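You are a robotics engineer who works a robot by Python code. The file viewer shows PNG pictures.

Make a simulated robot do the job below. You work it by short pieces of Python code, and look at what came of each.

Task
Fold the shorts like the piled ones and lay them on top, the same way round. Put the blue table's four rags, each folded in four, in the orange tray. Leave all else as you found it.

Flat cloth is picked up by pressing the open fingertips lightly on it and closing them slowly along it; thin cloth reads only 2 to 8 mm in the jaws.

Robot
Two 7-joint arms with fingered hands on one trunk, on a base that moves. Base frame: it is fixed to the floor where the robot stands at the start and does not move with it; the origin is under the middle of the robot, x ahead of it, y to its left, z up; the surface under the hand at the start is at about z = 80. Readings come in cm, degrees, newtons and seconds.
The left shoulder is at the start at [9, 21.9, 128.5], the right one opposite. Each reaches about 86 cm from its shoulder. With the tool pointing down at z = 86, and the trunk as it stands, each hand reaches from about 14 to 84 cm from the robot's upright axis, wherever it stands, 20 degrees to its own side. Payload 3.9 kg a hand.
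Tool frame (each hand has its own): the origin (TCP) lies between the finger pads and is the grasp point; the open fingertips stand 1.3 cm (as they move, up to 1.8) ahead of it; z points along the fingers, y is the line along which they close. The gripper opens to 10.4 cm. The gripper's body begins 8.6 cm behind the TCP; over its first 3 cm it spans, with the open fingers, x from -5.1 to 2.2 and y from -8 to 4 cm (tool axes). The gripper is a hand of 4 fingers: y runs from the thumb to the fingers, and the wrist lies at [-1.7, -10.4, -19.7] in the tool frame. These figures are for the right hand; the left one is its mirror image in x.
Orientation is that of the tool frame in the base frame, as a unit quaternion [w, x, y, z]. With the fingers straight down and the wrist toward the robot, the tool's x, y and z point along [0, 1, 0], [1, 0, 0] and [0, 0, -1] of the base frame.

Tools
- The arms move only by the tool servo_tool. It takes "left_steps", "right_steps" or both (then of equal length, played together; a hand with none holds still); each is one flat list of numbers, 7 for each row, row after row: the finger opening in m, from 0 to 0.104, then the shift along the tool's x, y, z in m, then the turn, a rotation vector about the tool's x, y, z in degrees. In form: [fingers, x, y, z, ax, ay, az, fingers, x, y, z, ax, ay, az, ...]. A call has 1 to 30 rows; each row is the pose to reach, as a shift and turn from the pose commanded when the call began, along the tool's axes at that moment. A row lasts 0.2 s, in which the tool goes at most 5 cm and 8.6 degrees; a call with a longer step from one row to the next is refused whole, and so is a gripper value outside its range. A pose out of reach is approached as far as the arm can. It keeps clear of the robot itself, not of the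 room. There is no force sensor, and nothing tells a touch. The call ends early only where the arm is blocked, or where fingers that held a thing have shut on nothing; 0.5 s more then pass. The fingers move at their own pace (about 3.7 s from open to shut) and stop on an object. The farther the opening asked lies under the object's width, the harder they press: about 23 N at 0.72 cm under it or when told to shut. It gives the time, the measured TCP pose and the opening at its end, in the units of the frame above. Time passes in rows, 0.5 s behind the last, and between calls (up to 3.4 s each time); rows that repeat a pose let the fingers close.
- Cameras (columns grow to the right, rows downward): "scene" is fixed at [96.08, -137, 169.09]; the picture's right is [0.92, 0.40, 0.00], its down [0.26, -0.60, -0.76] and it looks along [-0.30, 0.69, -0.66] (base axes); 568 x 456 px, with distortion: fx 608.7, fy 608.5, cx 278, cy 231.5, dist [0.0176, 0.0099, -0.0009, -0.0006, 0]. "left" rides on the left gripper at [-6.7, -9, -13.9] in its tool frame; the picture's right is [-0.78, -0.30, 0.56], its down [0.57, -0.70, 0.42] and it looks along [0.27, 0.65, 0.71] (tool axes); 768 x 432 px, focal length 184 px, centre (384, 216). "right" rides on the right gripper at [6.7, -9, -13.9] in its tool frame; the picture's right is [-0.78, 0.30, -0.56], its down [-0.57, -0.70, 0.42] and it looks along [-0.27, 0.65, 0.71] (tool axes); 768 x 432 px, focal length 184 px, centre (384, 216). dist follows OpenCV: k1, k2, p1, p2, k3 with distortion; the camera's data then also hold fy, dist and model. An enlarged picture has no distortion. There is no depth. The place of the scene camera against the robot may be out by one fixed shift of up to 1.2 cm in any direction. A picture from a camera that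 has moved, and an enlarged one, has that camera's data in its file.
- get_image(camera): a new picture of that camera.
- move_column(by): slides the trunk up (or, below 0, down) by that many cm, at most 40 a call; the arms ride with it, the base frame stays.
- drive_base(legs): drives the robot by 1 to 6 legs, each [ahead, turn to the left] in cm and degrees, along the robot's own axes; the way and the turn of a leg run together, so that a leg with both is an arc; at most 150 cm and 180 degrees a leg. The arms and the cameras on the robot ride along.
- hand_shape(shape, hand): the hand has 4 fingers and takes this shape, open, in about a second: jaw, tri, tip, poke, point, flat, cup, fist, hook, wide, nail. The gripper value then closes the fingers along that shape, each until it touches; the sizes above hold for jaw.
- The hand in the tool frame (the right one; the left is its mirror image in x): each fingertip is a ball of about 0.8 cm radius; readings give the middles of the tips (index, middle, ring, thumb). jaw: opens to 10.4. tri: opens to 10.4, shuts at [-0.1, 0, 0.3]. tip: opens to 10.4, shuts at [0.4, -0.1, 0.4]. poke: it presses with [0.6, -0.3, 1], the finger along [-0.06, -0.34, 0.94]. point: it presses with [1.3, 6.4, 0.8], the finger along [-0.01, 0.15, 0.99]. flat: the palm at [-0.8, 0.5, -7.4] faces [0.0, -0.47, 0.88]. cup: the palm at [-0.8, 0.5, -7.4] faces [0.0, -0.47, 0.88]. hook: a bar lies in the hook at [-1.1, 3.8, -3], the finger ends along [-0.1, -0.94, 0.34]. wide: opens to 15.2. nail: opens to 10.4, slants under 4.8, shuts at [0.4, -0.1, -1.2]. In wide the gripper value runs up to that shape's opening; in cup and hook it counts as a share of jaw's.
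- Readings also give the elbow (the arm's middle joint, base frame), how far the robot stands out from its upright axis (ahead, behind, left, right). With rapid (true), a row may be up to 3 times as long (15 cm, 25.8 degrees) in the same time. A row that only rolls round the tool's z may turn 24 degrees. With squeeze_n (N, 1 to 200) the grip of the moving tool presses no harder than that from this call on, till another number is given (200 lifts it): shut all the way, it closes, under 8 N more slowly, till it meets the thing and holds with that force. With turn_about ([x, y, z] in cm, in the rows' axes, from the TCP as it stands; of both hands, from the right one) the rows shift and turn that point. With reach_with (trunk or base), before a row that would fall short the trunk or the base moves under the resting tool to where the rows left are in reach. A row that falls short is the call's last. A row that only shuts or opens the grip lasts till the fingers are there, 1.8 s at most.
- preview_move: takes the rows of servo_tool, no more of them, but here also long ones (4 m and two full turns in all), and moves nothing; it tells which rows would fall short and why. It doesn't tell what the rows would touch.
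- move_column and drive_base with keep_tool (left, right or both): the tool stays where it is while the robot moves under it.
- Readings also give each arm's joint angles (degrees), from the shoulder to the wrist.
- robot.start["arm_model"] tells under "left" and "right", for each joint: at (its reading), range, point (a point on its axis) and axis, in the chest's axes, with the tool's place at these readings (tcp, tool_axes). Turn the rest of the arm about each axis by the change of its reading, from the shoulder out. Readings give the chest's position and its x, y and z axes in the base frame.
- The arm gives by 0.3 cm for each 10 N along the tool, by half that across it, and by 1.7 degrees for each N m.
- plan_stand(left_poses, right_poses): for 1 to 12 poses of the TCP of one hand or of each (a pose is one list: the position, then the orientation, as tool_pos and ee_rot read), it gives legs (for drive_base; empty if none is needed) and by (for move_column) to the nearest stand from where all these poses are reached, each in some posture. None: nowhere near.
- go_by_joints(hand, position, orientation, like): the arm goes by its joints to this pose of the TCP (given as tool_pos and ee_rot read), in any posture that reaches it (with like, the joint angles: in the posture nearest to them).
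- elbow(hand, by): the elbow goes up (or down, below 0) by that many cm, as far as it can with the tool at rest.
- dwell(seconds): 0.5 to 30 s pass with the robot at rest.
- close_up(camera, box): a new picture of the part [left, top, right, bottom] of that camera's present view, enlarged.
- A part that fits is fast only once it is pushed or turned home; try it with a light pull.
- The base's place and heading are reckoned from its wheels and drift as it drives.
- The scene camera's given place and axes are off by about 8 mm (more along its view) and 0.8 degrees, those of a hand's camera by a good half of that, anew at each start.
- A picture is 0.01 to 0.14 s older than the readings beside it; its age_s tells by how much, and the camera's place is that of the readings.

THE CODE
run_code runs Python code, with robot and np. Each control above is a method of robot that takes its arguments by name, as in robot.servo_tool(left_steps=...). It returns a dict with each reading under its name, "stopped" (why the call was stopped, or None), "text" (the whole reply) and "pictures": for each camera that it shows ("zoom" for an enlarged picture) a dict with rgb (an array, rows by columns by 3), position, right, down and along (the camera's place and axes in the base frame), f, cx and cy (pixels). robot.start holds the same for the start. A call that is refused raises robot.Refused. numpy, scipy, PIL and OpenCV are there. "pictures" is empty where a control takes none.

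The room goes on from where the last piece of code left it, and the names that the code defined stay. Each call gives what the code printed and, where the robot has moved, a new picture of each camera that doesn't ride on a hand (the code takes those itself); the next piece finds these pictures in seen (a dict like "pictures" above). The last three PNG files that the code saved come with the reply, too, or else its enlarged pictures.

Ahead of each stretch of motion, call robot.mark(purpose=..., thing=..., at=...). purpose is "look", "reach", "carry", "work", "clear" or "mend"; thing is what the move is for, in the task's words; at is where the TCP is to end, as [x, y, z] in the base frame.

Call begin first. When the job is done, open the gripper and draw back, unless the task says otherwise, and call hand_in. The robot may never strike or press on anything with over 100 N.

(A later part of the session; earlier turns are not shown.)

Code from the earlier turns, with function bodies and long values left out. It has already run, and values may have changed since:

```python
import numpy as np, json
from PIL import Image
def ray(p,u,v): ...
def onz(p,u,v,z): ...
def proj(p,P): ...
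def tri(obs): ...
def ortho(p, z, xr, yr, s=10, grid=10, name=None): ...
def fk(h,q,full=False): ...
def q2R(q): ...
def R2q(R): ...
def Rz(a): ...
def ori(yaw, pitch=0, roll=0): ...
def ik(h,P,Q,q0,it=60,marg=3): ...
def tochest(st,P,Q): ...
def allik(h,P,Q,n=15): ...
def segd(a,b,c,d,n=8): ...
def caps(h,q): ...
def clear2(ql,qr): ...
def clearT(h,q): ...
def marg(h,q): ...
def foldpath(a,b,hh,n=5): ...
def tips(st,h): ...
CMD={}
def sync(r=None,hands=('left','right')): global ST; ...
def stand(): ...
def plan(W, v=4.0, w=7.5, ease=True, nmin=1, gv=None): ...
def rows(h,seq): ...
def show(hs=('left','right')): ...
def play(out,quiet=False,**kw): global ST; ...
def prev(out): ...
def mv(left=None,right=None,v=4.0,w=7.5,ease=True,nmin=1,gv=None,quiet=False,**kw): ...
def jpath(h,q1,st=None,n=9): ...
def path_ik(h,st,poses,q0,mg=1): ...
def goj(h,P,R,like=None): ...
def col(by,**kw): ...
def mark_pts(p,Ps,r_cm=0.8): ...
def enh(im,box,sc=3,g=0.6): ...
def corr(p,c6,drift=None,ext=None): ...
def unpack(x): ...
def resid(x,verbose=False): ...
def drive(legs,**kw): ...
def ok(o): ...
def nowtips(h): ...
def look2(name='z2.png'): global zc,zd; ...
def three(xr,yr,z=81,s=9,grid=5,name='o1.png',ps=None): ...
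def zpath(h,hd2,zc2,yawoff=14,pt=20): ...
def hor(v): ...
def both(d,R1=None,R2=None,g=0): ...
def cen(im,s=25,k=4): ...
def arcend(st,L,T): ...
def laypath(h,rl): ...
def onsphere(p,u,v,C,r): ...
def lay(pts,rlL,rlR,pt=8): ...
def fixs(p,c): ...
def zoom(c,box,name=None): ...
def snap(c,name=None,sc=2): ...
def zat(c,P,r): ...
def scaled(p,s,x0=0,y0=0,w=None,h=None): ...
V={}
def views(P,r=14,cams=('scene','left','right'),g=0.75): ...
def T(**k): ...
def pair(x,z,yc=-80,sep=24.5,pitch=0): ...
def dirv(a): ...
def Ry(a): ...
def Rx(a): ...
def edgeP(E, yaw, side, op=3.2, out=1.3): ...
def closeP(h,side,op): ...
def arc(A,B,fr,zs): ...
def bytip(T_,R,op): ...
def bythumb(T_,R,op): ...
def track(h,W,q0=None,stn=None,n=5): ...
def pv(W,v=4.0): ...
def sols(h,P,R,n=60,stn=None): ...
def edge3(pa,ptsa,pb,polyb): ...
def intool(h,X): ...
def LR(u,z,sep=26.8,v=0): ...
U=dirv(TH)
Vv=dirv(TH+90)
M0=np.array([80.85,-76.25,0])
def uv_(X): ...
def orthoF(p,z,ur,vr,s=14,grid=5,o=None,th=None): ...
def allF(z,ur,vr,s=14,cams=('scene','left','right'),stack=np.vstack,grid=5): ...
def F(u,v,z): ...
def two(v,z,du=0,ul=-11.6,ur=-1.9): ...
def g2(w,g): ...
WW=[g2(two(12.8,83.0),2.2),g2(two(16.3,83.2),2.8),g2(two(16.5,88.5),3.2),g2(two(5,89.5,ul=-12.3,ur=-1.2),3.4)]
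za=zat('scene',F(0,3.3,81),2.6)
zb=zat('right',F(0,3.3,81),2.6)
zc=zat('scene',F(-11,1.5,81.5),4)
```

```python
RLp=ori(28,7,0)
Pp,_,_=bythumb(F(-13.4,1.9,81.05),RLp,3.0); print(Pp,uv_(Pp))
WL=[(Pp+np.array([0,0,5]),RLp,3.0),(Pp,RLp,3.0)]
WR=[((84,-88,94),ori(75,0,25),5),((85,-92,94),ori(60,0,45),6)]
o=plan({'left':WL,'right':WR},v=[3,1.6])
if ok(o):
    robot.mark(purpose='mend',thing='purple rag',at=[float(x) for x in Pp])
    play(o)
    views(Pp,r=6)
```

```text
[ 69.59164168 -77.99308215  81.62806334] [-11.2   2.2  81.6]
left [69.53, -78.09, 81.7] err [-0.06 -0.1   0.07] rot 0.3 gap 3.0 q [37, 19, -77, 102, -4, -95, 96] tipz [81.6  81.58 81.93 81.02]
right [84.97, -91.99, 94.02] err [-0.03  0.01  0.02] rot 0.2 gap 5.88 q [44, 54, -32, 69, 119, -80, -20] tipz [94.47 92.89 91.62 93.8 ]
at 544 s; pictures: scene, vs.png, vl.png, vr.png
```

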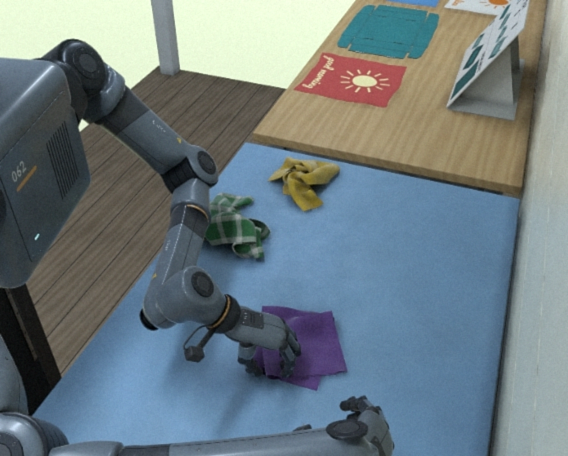

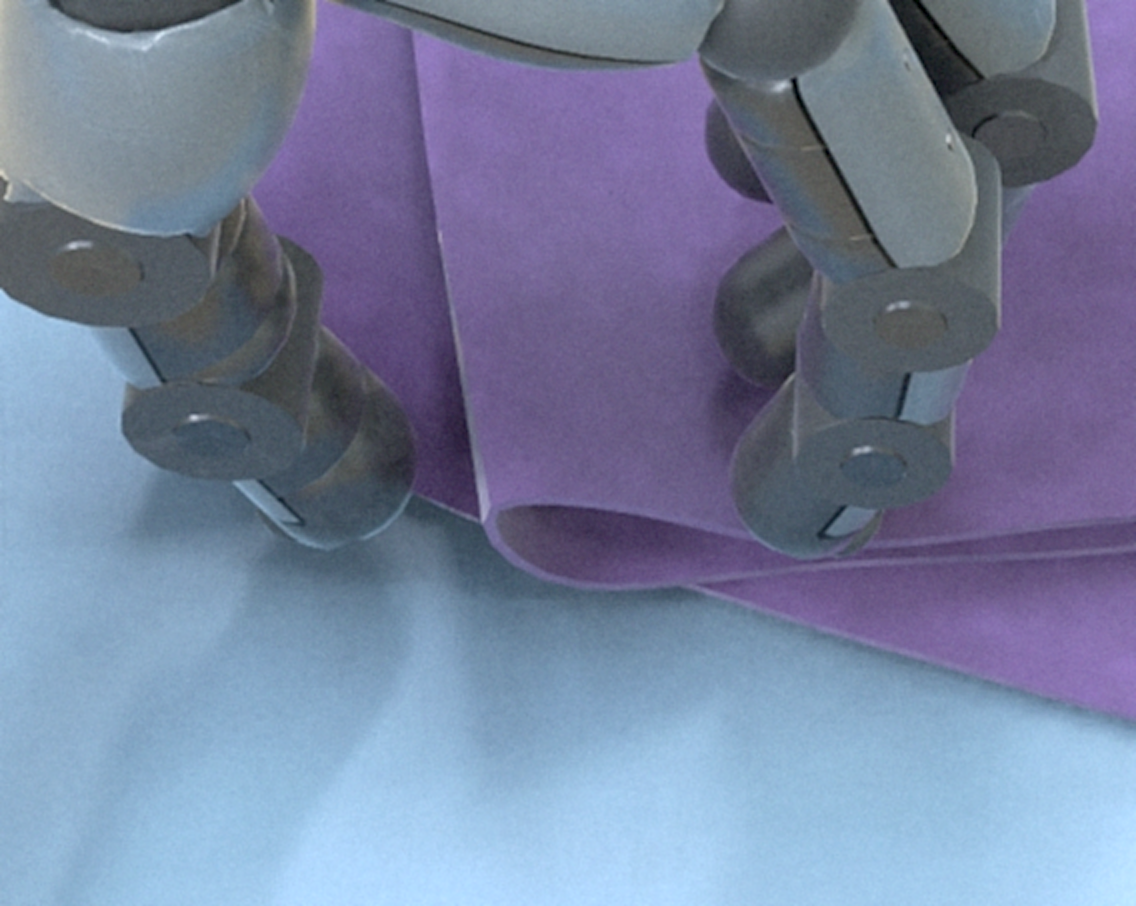

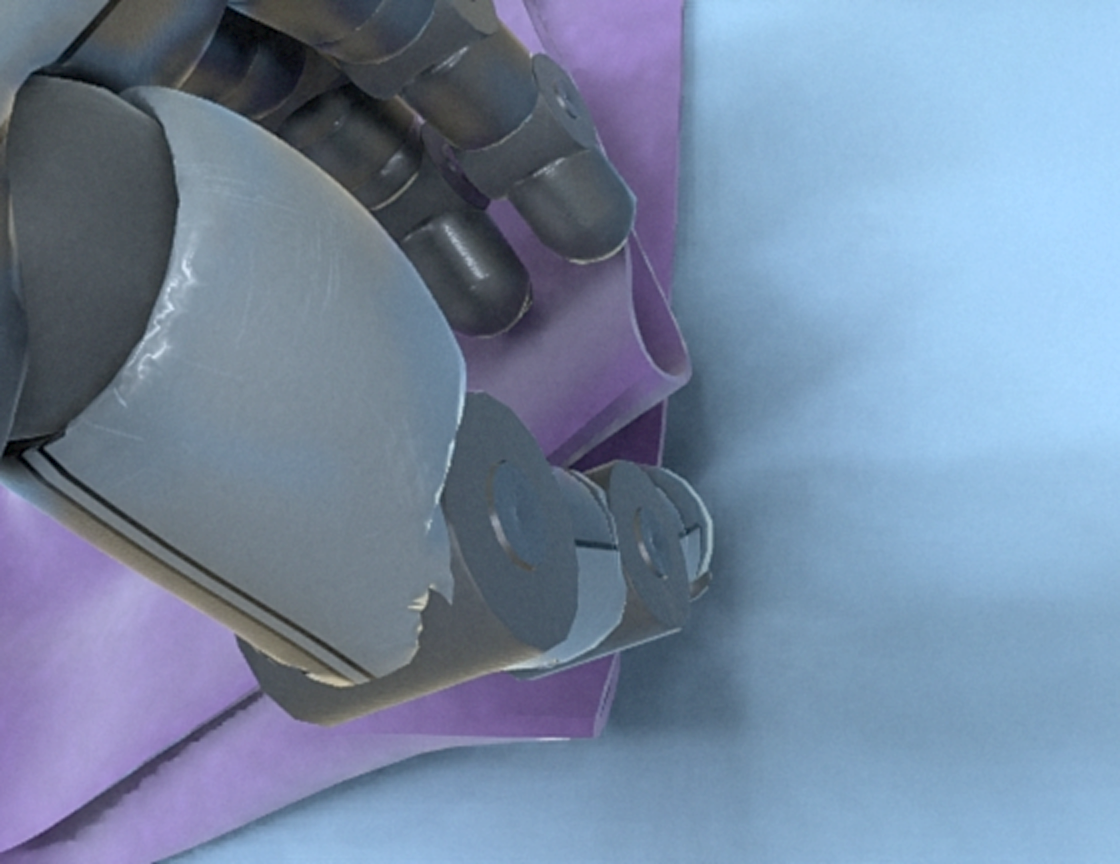

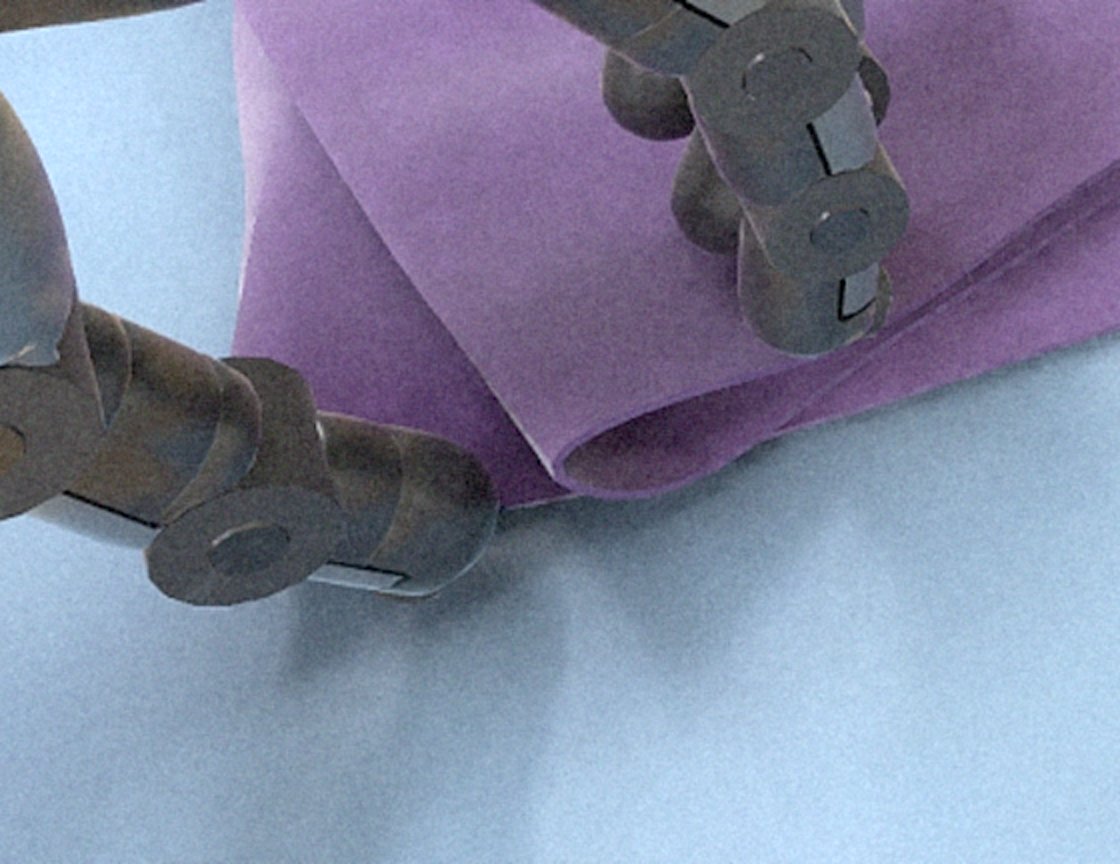

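```python
P,R,_=CMD['left']
mv(left=[(P+1.3*hor(R[:,1])+0.4*Vv+np.array([0,0,0.1]),None,0),(None,None,0)],v=0.25,gv=0.4,ease=False)
P=CMD['left'][0]
mv(left=[(P+np.array([0,0,7])+2.0*Vv,ori(22,4,0),0)],v=1.5)
views(F(-7,6,85),r=11)
```

```text
left [70.52, -77.1, 81.91] err [-0.08 -0.09  0.18] rot 0.3 gap 0.56 q [38, 21, -76, 102, -3, -94, 96] tipz [81.64 81.75 81.87 82.04]
left [69.8, -75.13, 88.8] err [-0.12 -0.    0.07] rot 0.2 gap 0.44 q [40, 27, -69, 115, 5, -97, 86] tipz [88.47 88.4  88.84 88.75]
at 548 s; pictures: scene, vs.png, vl.png, vr.png
```

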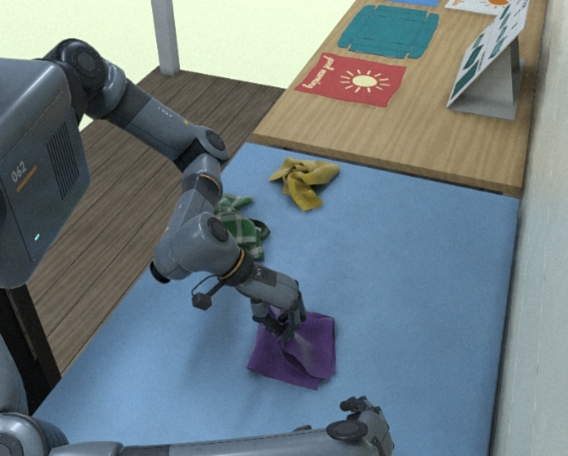

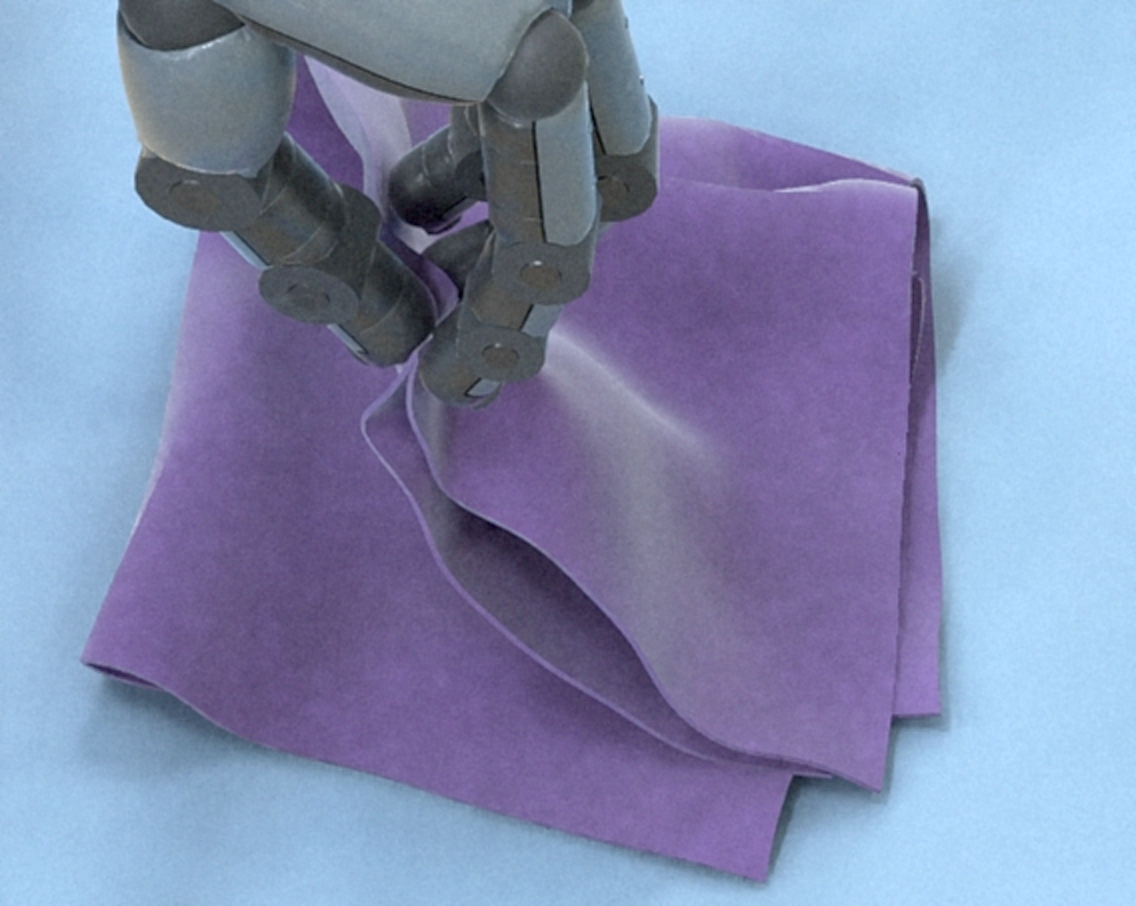

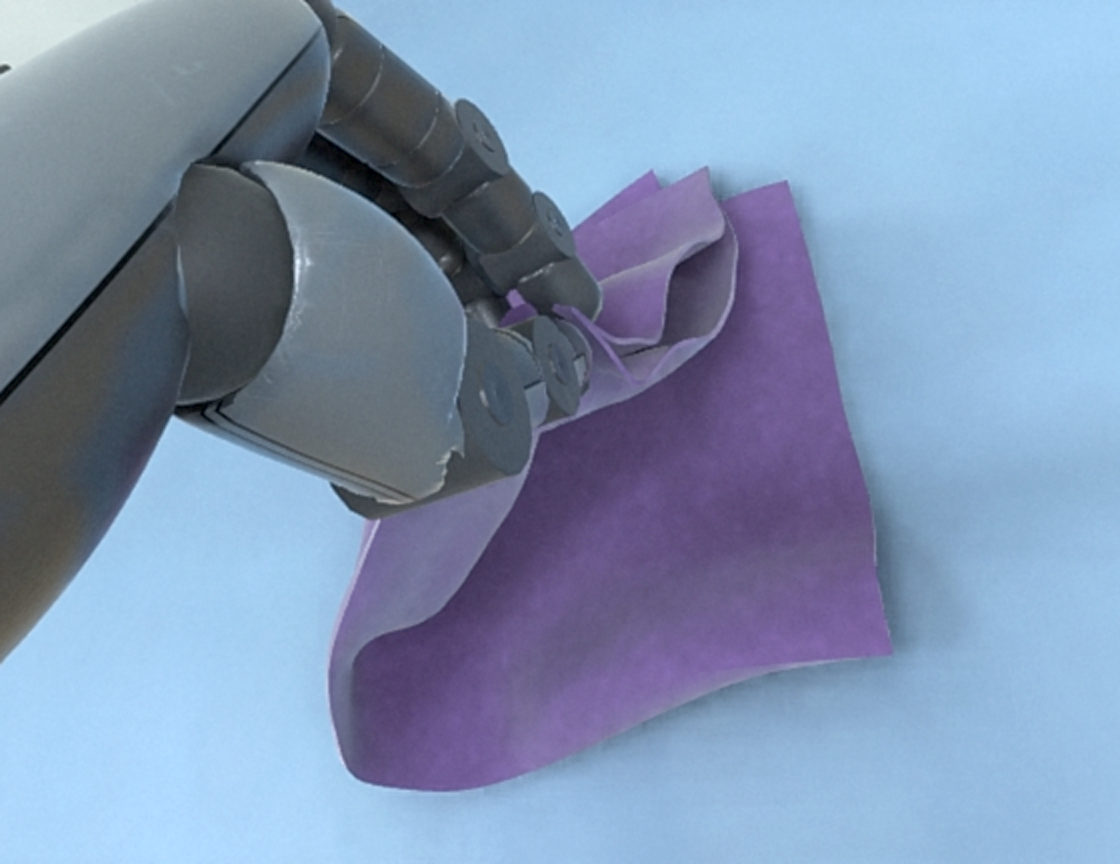

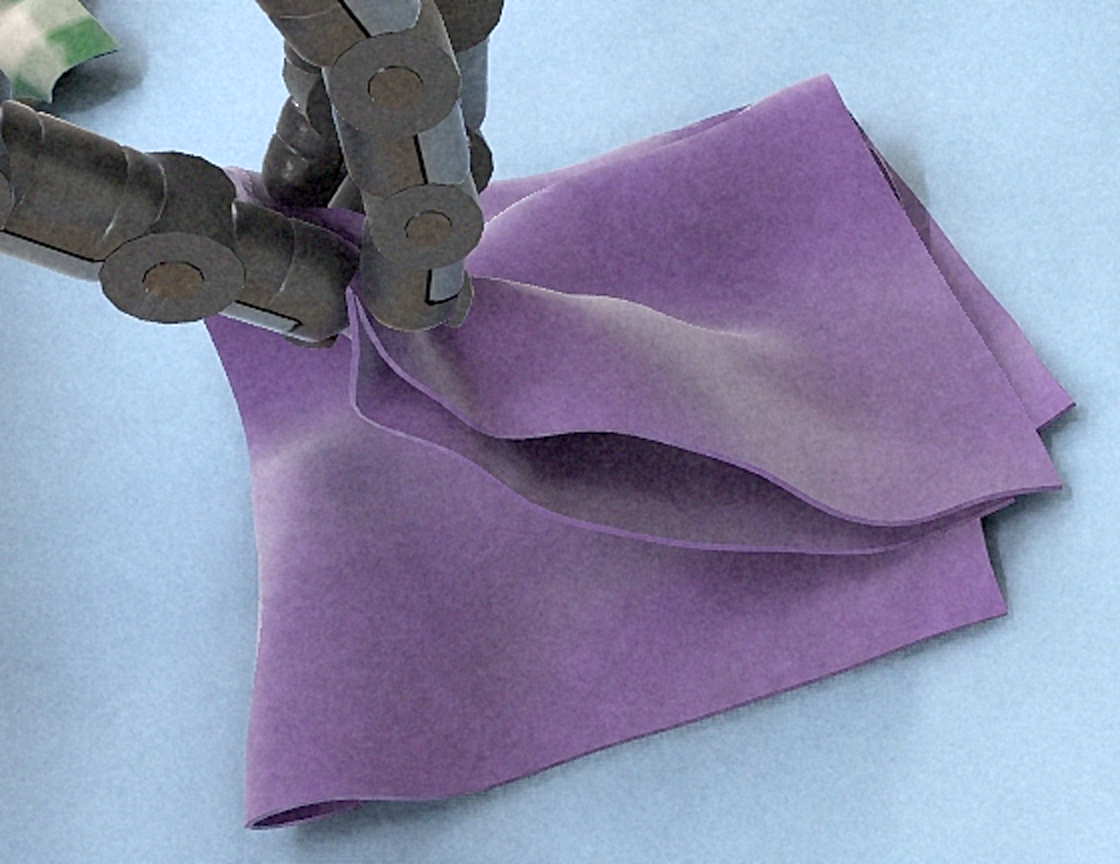

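```python
mv(left=[(F(-13,5.5,93),ori(20,4,-10),0)],v=1.5)
views(F(-7,5,86),r=11)
```

```text
left [66.59, -75.6, 93.1] err [-0.16 -0.07  0.1 ] rot 0.4 gap 0.4 q [34, 33, -64, 129, 5, -94, 87] tipz [92.91 92.51 92.61 93.07]
at 550 s; pictures: scene, vs.png, vl.png, vr.png
```

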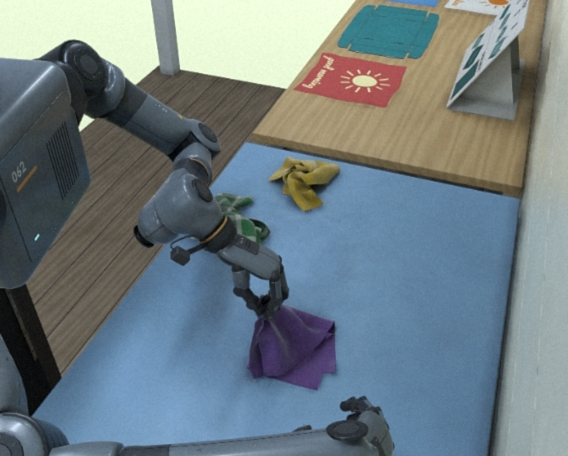

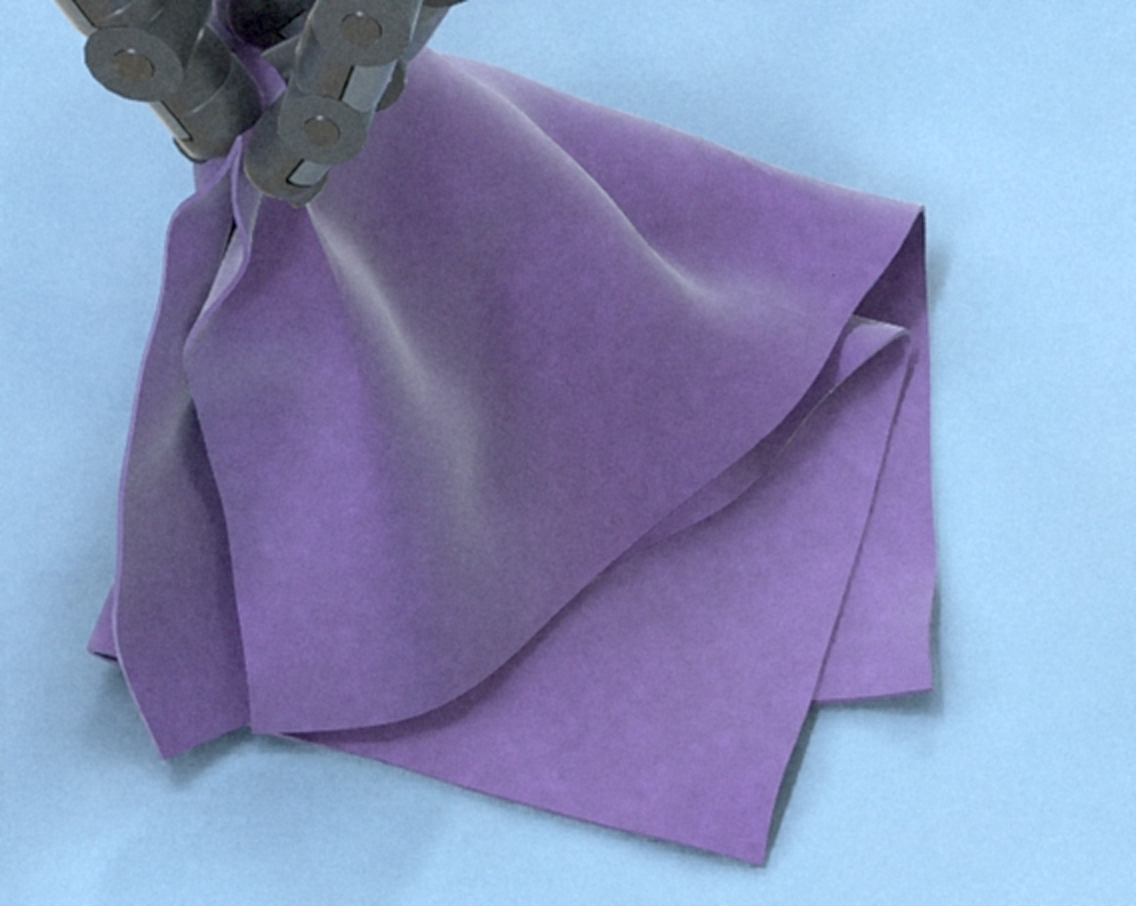

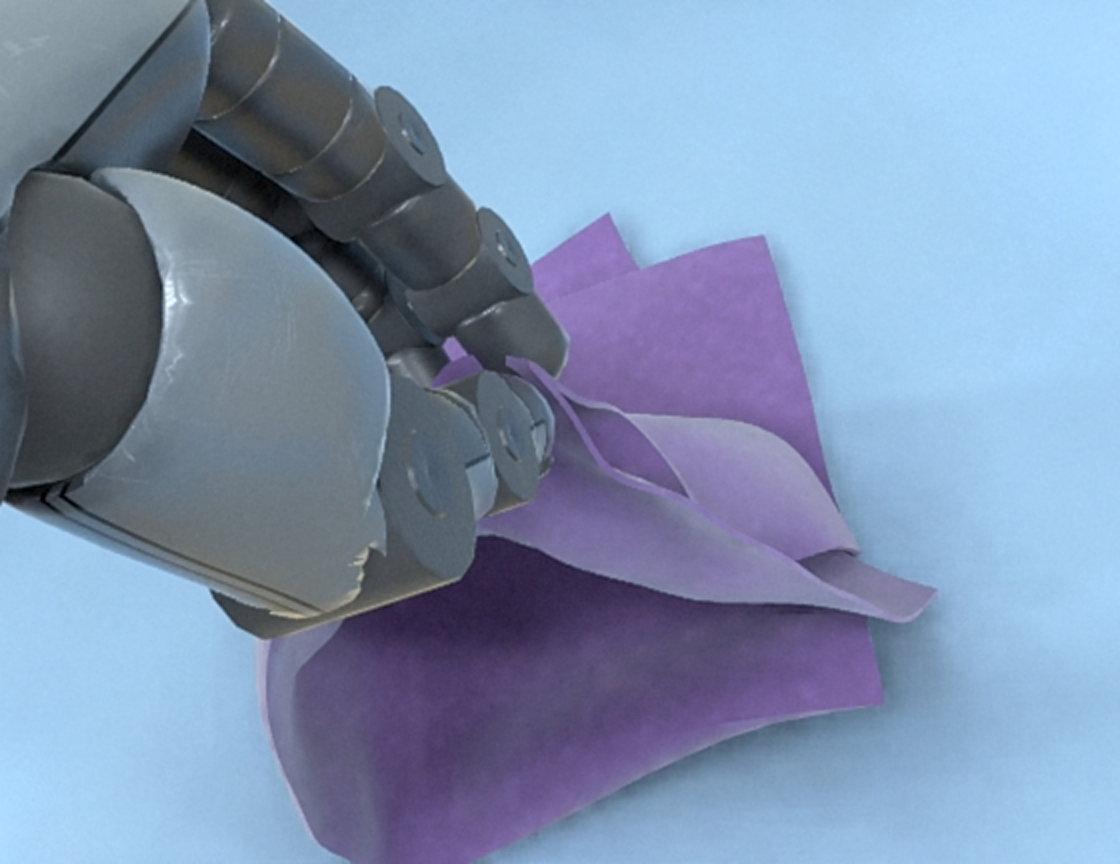

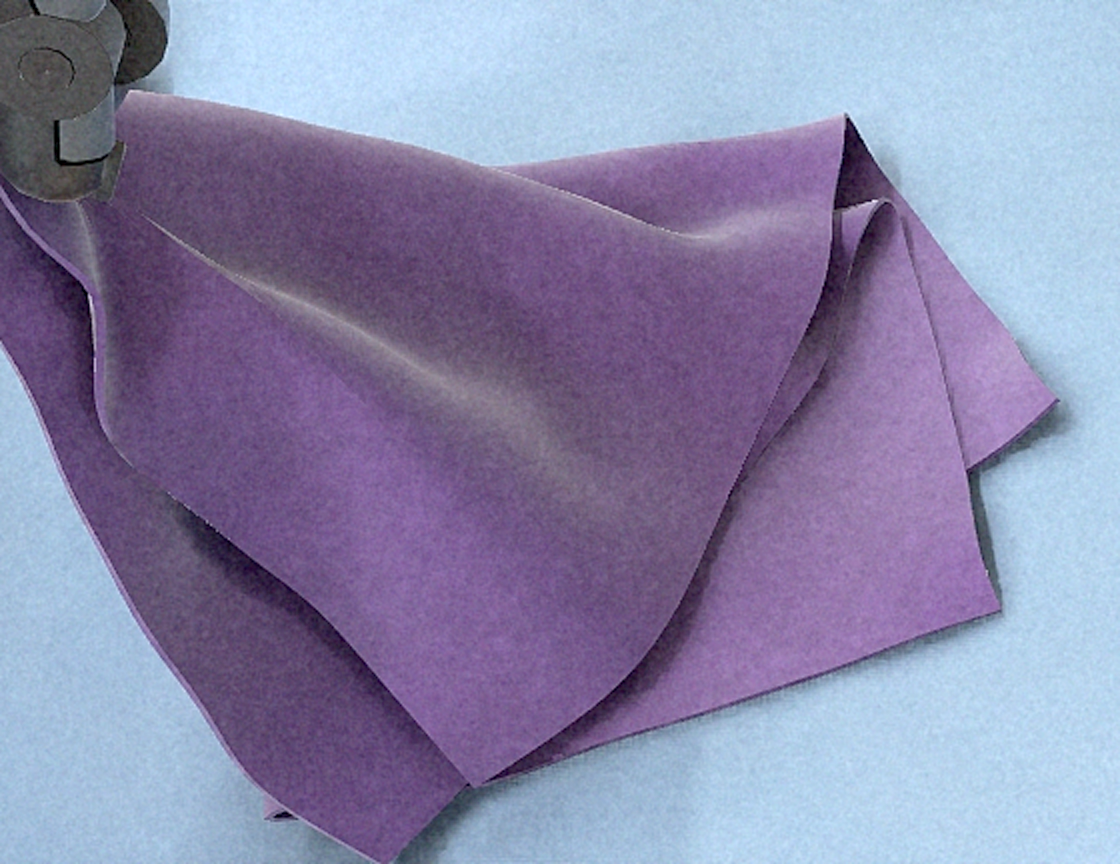

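```python
for nm,k in [('outer corner',dict(s=(252,733),r=(476,787),l=(859,553))),('inner corner',dict(s=(165,759),l=(936,588))),('botB',dict(s=(88,650),r=(262,820),l=(884,704))),('bot inner',dict(s=(765,865),r=(1000,611),l=(764,235))),('bot outer',dict(s=(932,689),r=(1059,401),l=(610,213))),('foldtop',dict(s=(922,206),r=(847,115))),('outer mid',dict(s=(187,352),r=(108,435)))]:
    print(nm,uv_(T(**k)))
```

```text
[ 68.6 -78.8  80.4] [0.31 0.39 0.21]
outer corner [-12.4   1.7  80.4]
[ 67.3 -80.6  81.3] [0.09 0.09]
inner corner [-14.2   0.6  81.3]
[ 65.2 -78.9  81.1] [0.26 0.34 0.27]
botB [-15.6   2.9  81.1]
[ 78.3 -77.6  80.1] [0.32 0.38 0.22]
bot inner [-2.9 -0.4 80.1]
[ 80.  -73.2  80.7] [0.37 0.45 0.24]
bot outer [ 0.2  3.2 80.7]
[ 76.1 -62.8  81.8] [0.4 0.4]
foldtop [ 0.2 14.3 81.8]
[ 66.5 -76.8  88.5] [0.23 0.23]
outer mid [-13.7   4.4  88.5]
at 550 s; pictures: none, as the robot has not moved
```

```python
WL=[((70,-71,104),ori(15,14,-22),0),((76,-67,117),ori(10,25,-30),0)]
WR=[((82,-92,99),ori(42,0,52),6),((78,-90,104),ori(20,0,60),6)]
track('left',WL); track('right',WR)
o=plan({'left':WL,'right':WR},v=2.5)
if ok(o):
    play(o); robot.dwell(seconds=1.5)
    views((76,-68,101),r=19)
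```

```text
left [ 70. -71. 104.] [ 28  40 -44 138  12 -81  75] 0.0
left [ 76. -67. 117.] [ 36  43 -25 132  32 -68  64] 0.0
right [ 82. -92.  99.] [ 22  57 -10  95 111 -70   6] 0.0
right [ 78. -90. 104.] [  1  56   3 124  93 -51  40] 0.0
left [75.86, -67.08, 117.1] err [-0.14 -0.08  0.1 ] rot 0.5 gap 0.4 q [38, 49, -28, 133, 33, -64, 69] tipz [117.63 116.65 115.87 117.06]
right [77.87, -89.96, 103.97] err [-0.13  0.04 -0.03] rot 0.2 gap 5.88 q [12, 91, -19, 122, 132, -24, 22] tipz [104.65 102.75 101.05 103.8 ]
at 556 s; pictures: scene, vs.png, vl.png, vr.png
```

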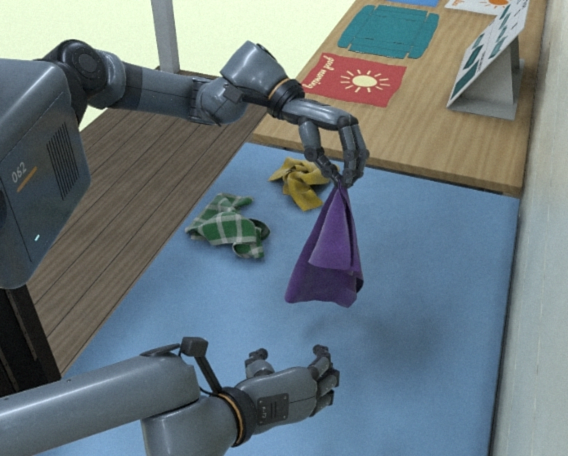

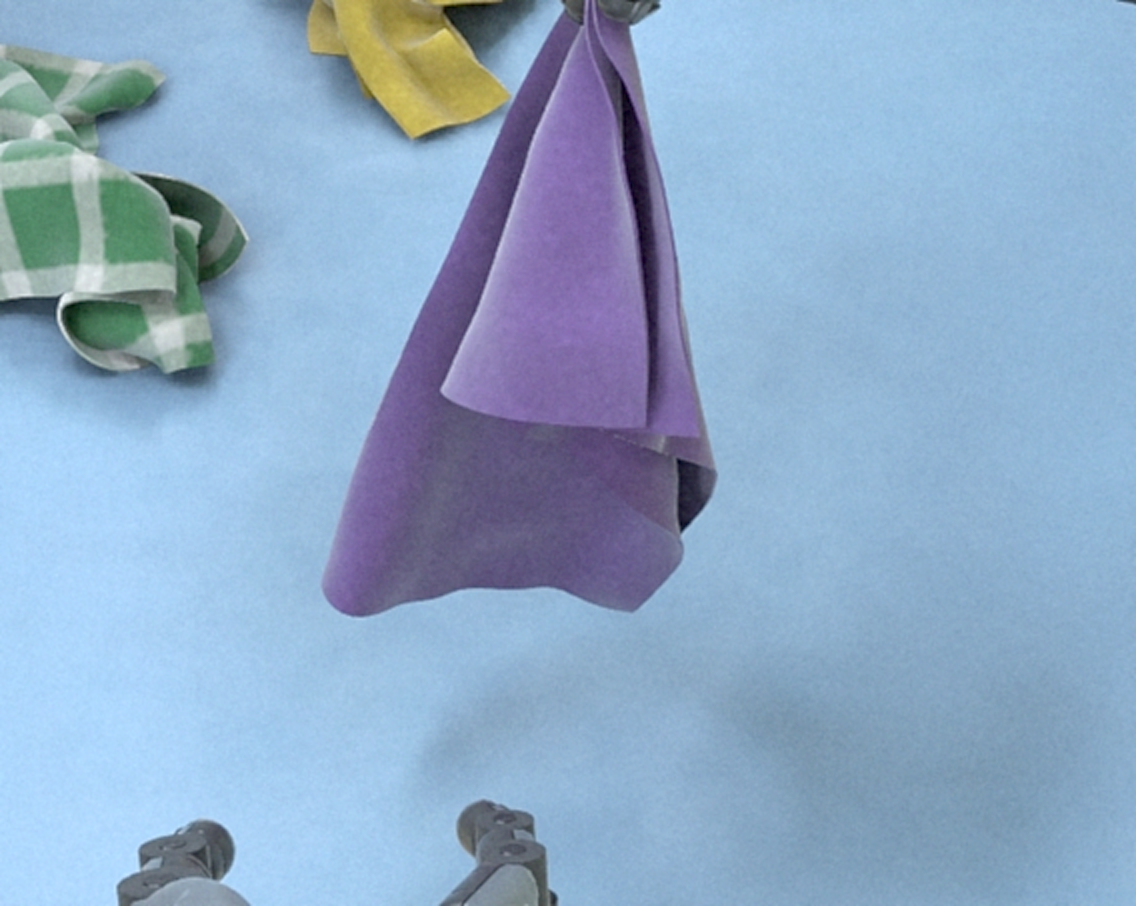

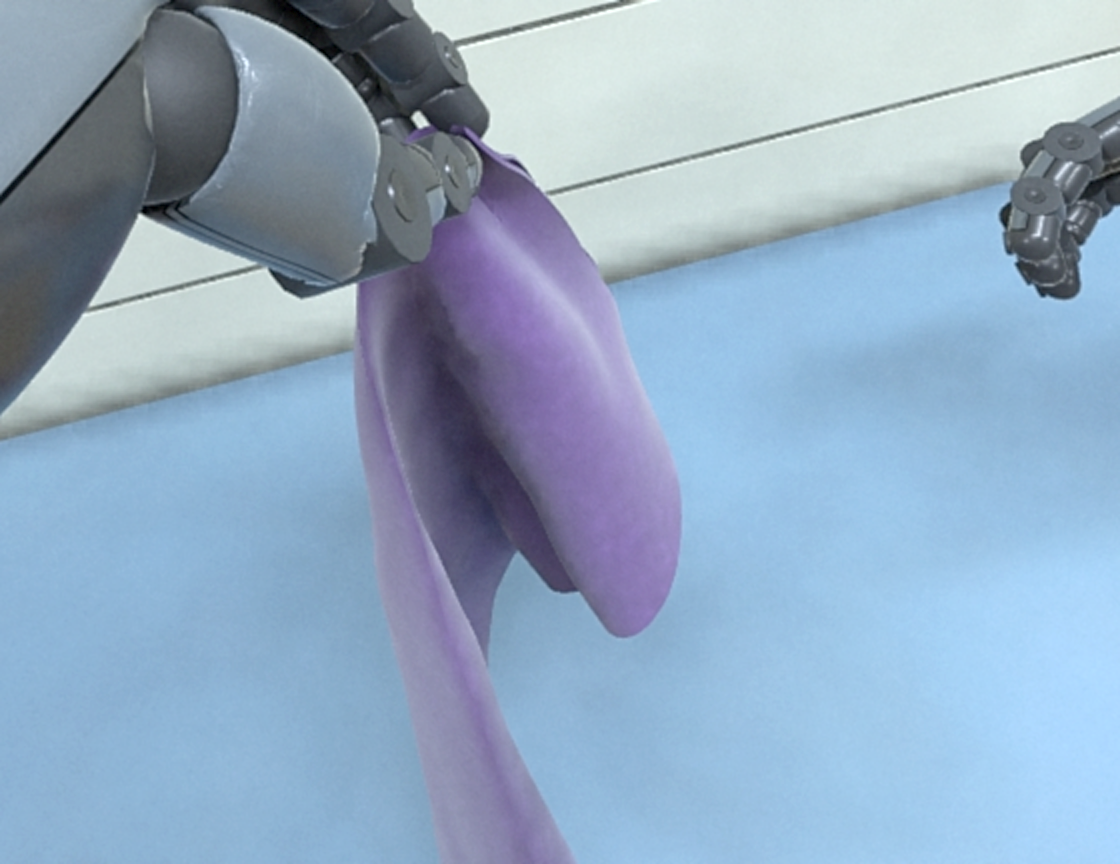

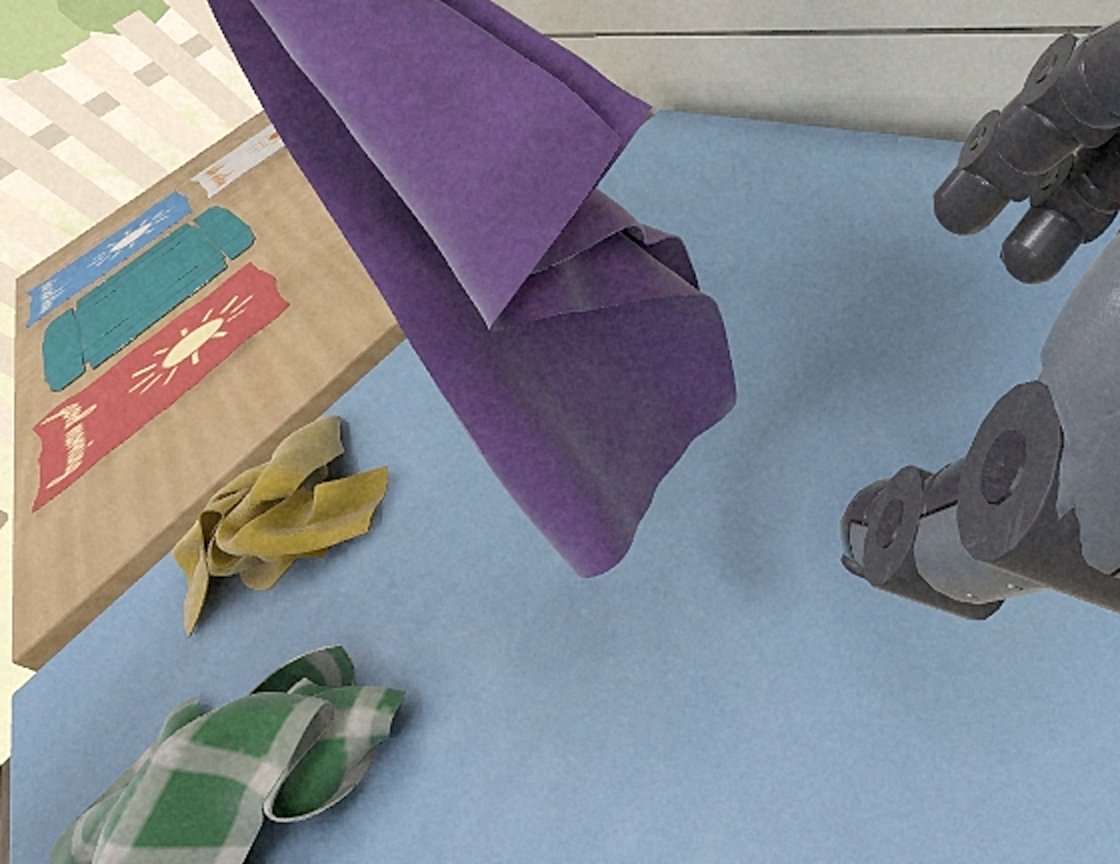

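```python
WL=[((75,-66,117),ori(-65,5,-30),0)]
track('left',WL)
o=plan({'left':WL},v=2.5,w=5)
if ok(o):
    play(o); robot.dwell(seconds=2.5)
    views((73,-69,104),r=12,cams=('scene','right'))
```

```text
left [ 75. -66. 117.] [ 74  40 -33  73 119 -98 -17] 0.0
left [74.88, -66.07, 117.08] err [-0.12 -0.07  0.08] rot 0.3 gap 0.4 q [71, 36, -26, 74, 113, -101, -14] tipz [117.24 116.18 115.6  117.11]
at 564 s; pictures: scene, vs.png, vr.png
```

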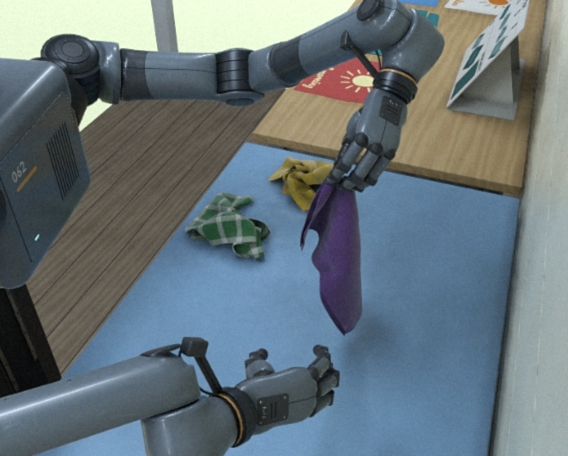

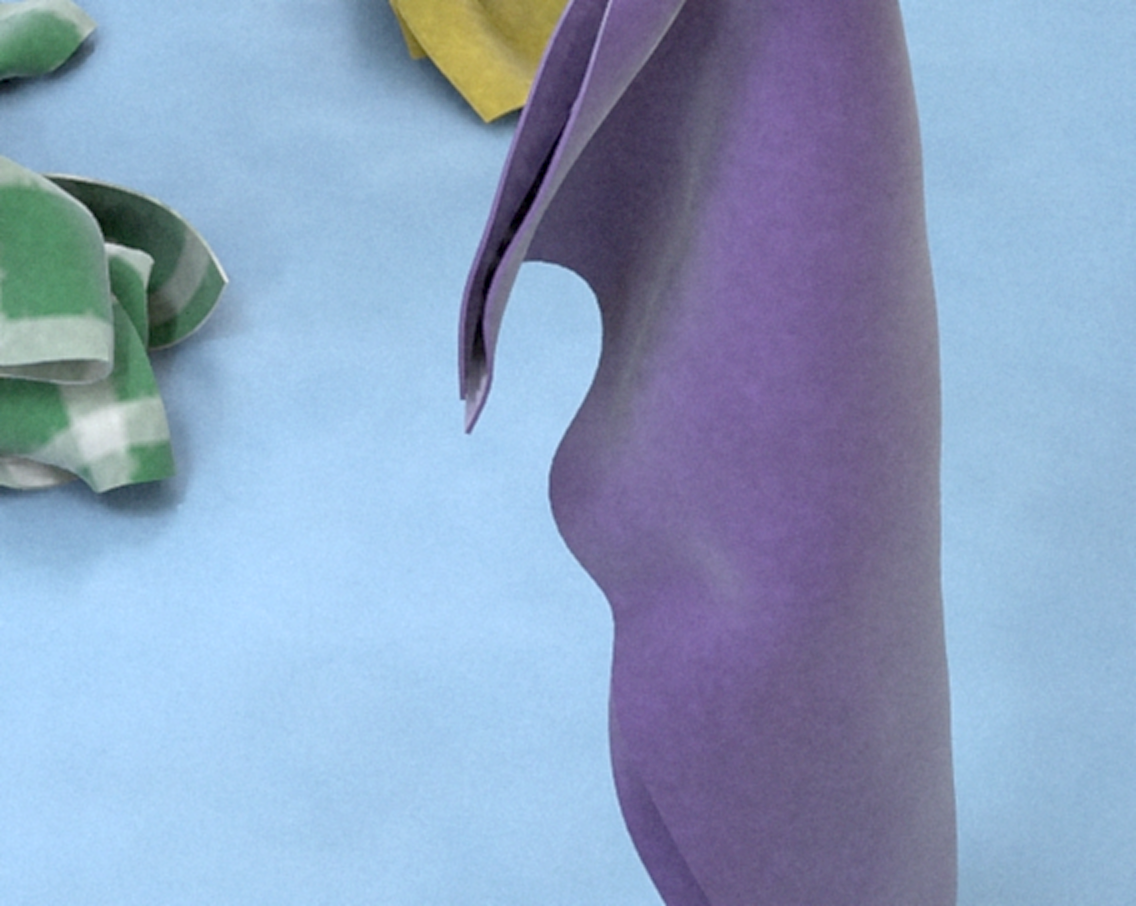

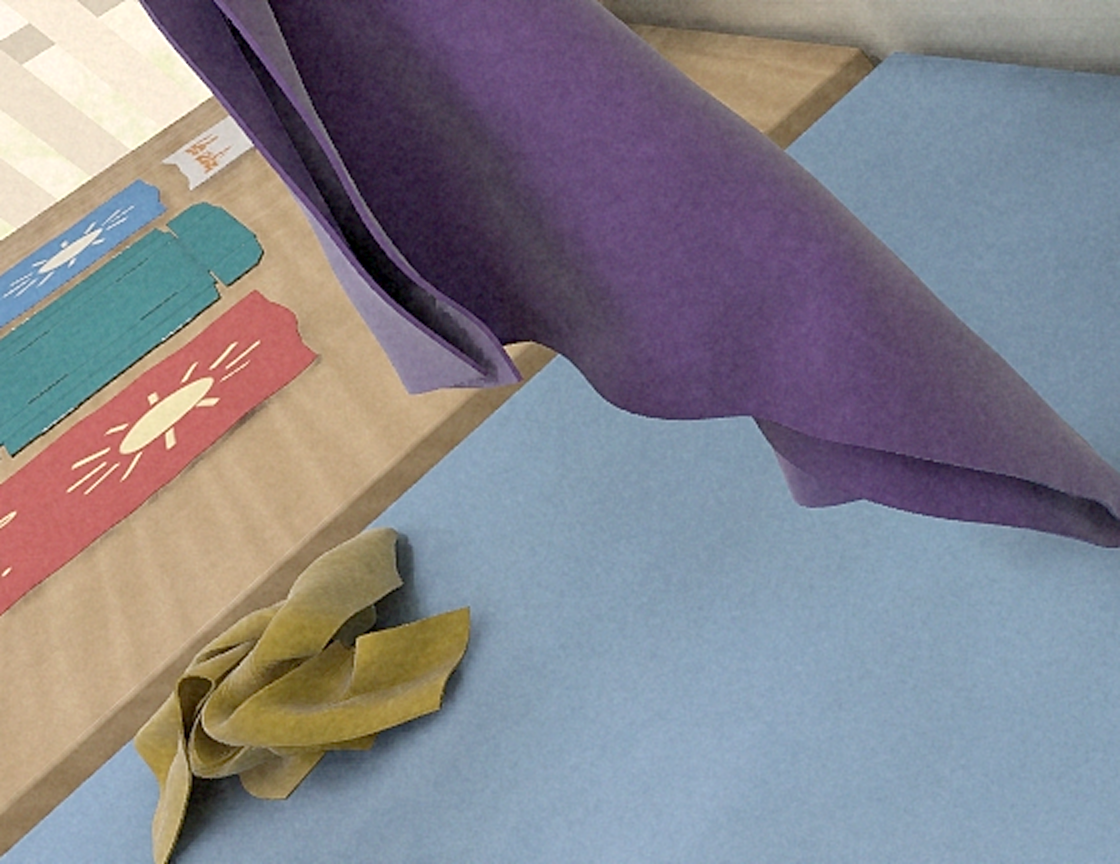

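```python
Co=T(s=(468,433),r=(521,381)); Ci=T(s=(463,398),r=(498,380))
for X,e in edge3(V['r'],[(478,318),(430,287),(380,235),(320,140)],V['s'],[(468,433),(488,372),(487,315),(510,245),(560,140),(610,0)]): print('out',X.round(1),round(e,2))
for X,e in edge3(V['r'],[(450,350),(400,305),(345,245),(280,170)],V['s'],[(463,398),(462,300),(490,215),(530,95),(572,0)]): print('in',X.round(1),round(e,2))
print(np.linalg.norm(Co-CMD['left'][0]),np.linalg.norm(Ci-CMD['left'][0]))
zl=zat('left',Co,9); a=zl['rgb'].astype(float); a=(a/np.percentile(a,99.7)).clip(0,1)**0.7*255; Image.fromarray(a.astype(np.uint8)).save('z1.png'); print(proj(zl,Co),proj(zl,Ci))
```

```text
[ 71.7 -70.5 104.4] [0.17 0.17]
[ 71.3 -69.7 104.5] [0.26 0.26]
out [ 72.2 -72.1 106.5] 0.0
out [ 72.1 -71.  107.2] 0.0
out [ 72.2 -71.5 108.6] 0.0
out [ 72.8 -72.2 110.7] 0.0
in [ 71.4 -70.6 105.8] 0.0
in [ 71.5 -70.8 107.2] 0.01
in [ 71.7 -71.5 108.9] 0.0
in [ 72.  -71.1 110.5] 0.0
13.742076481774069 13.516922414576662
[372.82568013 170.39259612] [381.80504625 188.46749105]
at 568 s; pictures: z1.png
```

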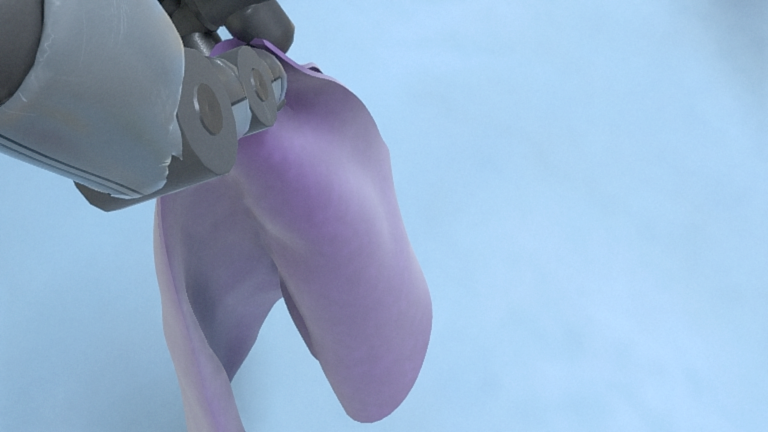

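```python
PP=np.array([71.3,-69.0,106.2])
for yw,pt,rl in ((15,0,70),(20,0,60),(5,0,65),(25,0,72)):
    Rq=ori(yw,pt,rl); PT_=PP-Rq[:,2]*0.3
    W=[(PT_-Rq[:,2]*6,Rq,4),(PT_,Rq,4),((76,-74,110),ori(20,4,35),0),((79,-77,115),ori(20,10,5),0)]
    print(yw,pt,rl); r=robot.preview_move(right_steps=rows('right',[x for x in plan({'right':W})['right']][:30])); print(r['text'].split('\n')[0][:300]); track('right',W,n=8)
```

```text
15 0 70
every row is in reach
right [ 73. -75. 108.] [ 17  59 -30 135  45 -29  94] 0.0
right [ 71. -69. 106.] [ 17  41 -34 131  34 -39  90] 0.0
right [ 76. -74. 110.] [ 40  54 -33 130  51 -66  76] 0.0
right [ 79. -77. 115.] [ 71  64 -53 128  53 -81  76] 0.0
20 0 60
every row is in reach
right [ 73. -74. 109.] [ 30  67 -35 134  57 -34  88] 0.0
right [ 71. -69. 106.] [ 26  48 -37 131  43 -44  87] 0.0
right [ 76. -74. 110.] [ 41  56 -34 130  52 -65  77] 0.0
right [ 79. -77. 115.] [ 71  64 -54 128  53 -81  76] 0.0
5 0 65
every row is in reach
right [ 72. -75. 109.] [ 14  51 -30 140  24 -46 105] 0.0
right [ 71. -69. 106.] [ 13  29 -34 133  15 -54  94] 0.0
right [ 76. -74. 110.] [ 37  47 -28 129  48 -72  72] 0.0
right [ 79. -77. 115.] [ 70  63 -52 127  53 -82  75] 0.0
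25 0 72
every row is in reach
right [ 74. -74. 108.] [ 24  62 -30 128  82 -26  65] 0.0
right [ 71. -69. 106.] [ 23  48 -34 127  60 -31  74] 0.0
right [ 76. -74. 110.] [ 41  56 -34 130  52 -64  78] 0.0
right [ 79. -77. 115.] [ 71  64 -54 128  53 -80  76] 0.0
at 572 s; pictures: scene
```

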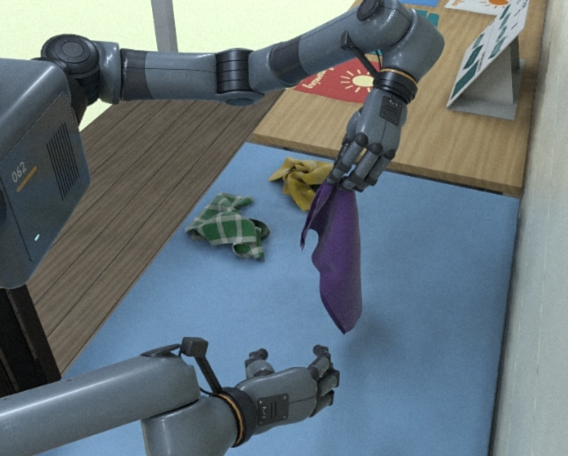

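```python
Rq=ori(15,0,72); PT_=PP-Rq[:,2]*0.3
robot.mark(purpose='reach',thing='purple rag',at=[float(x) for x in PT_])
mv(right=[(PT_-Rq[:,2]*6,Rq,3.8),(PT_,Rq,3.8)],v=[3,1.8])
views(PP,r=6,cams=('scene','right'))
```

```text
right [71.33, -69.31, 106.32] err [-0.04 -0.03  0.03] rot 0.1 gap 3.72 q [20, 48, -40, 130, 29, -30, 101] tipz [107.1  105.21 103.22 106.19]
at 576 s; pictures: scene, vs.png, vr.png
```

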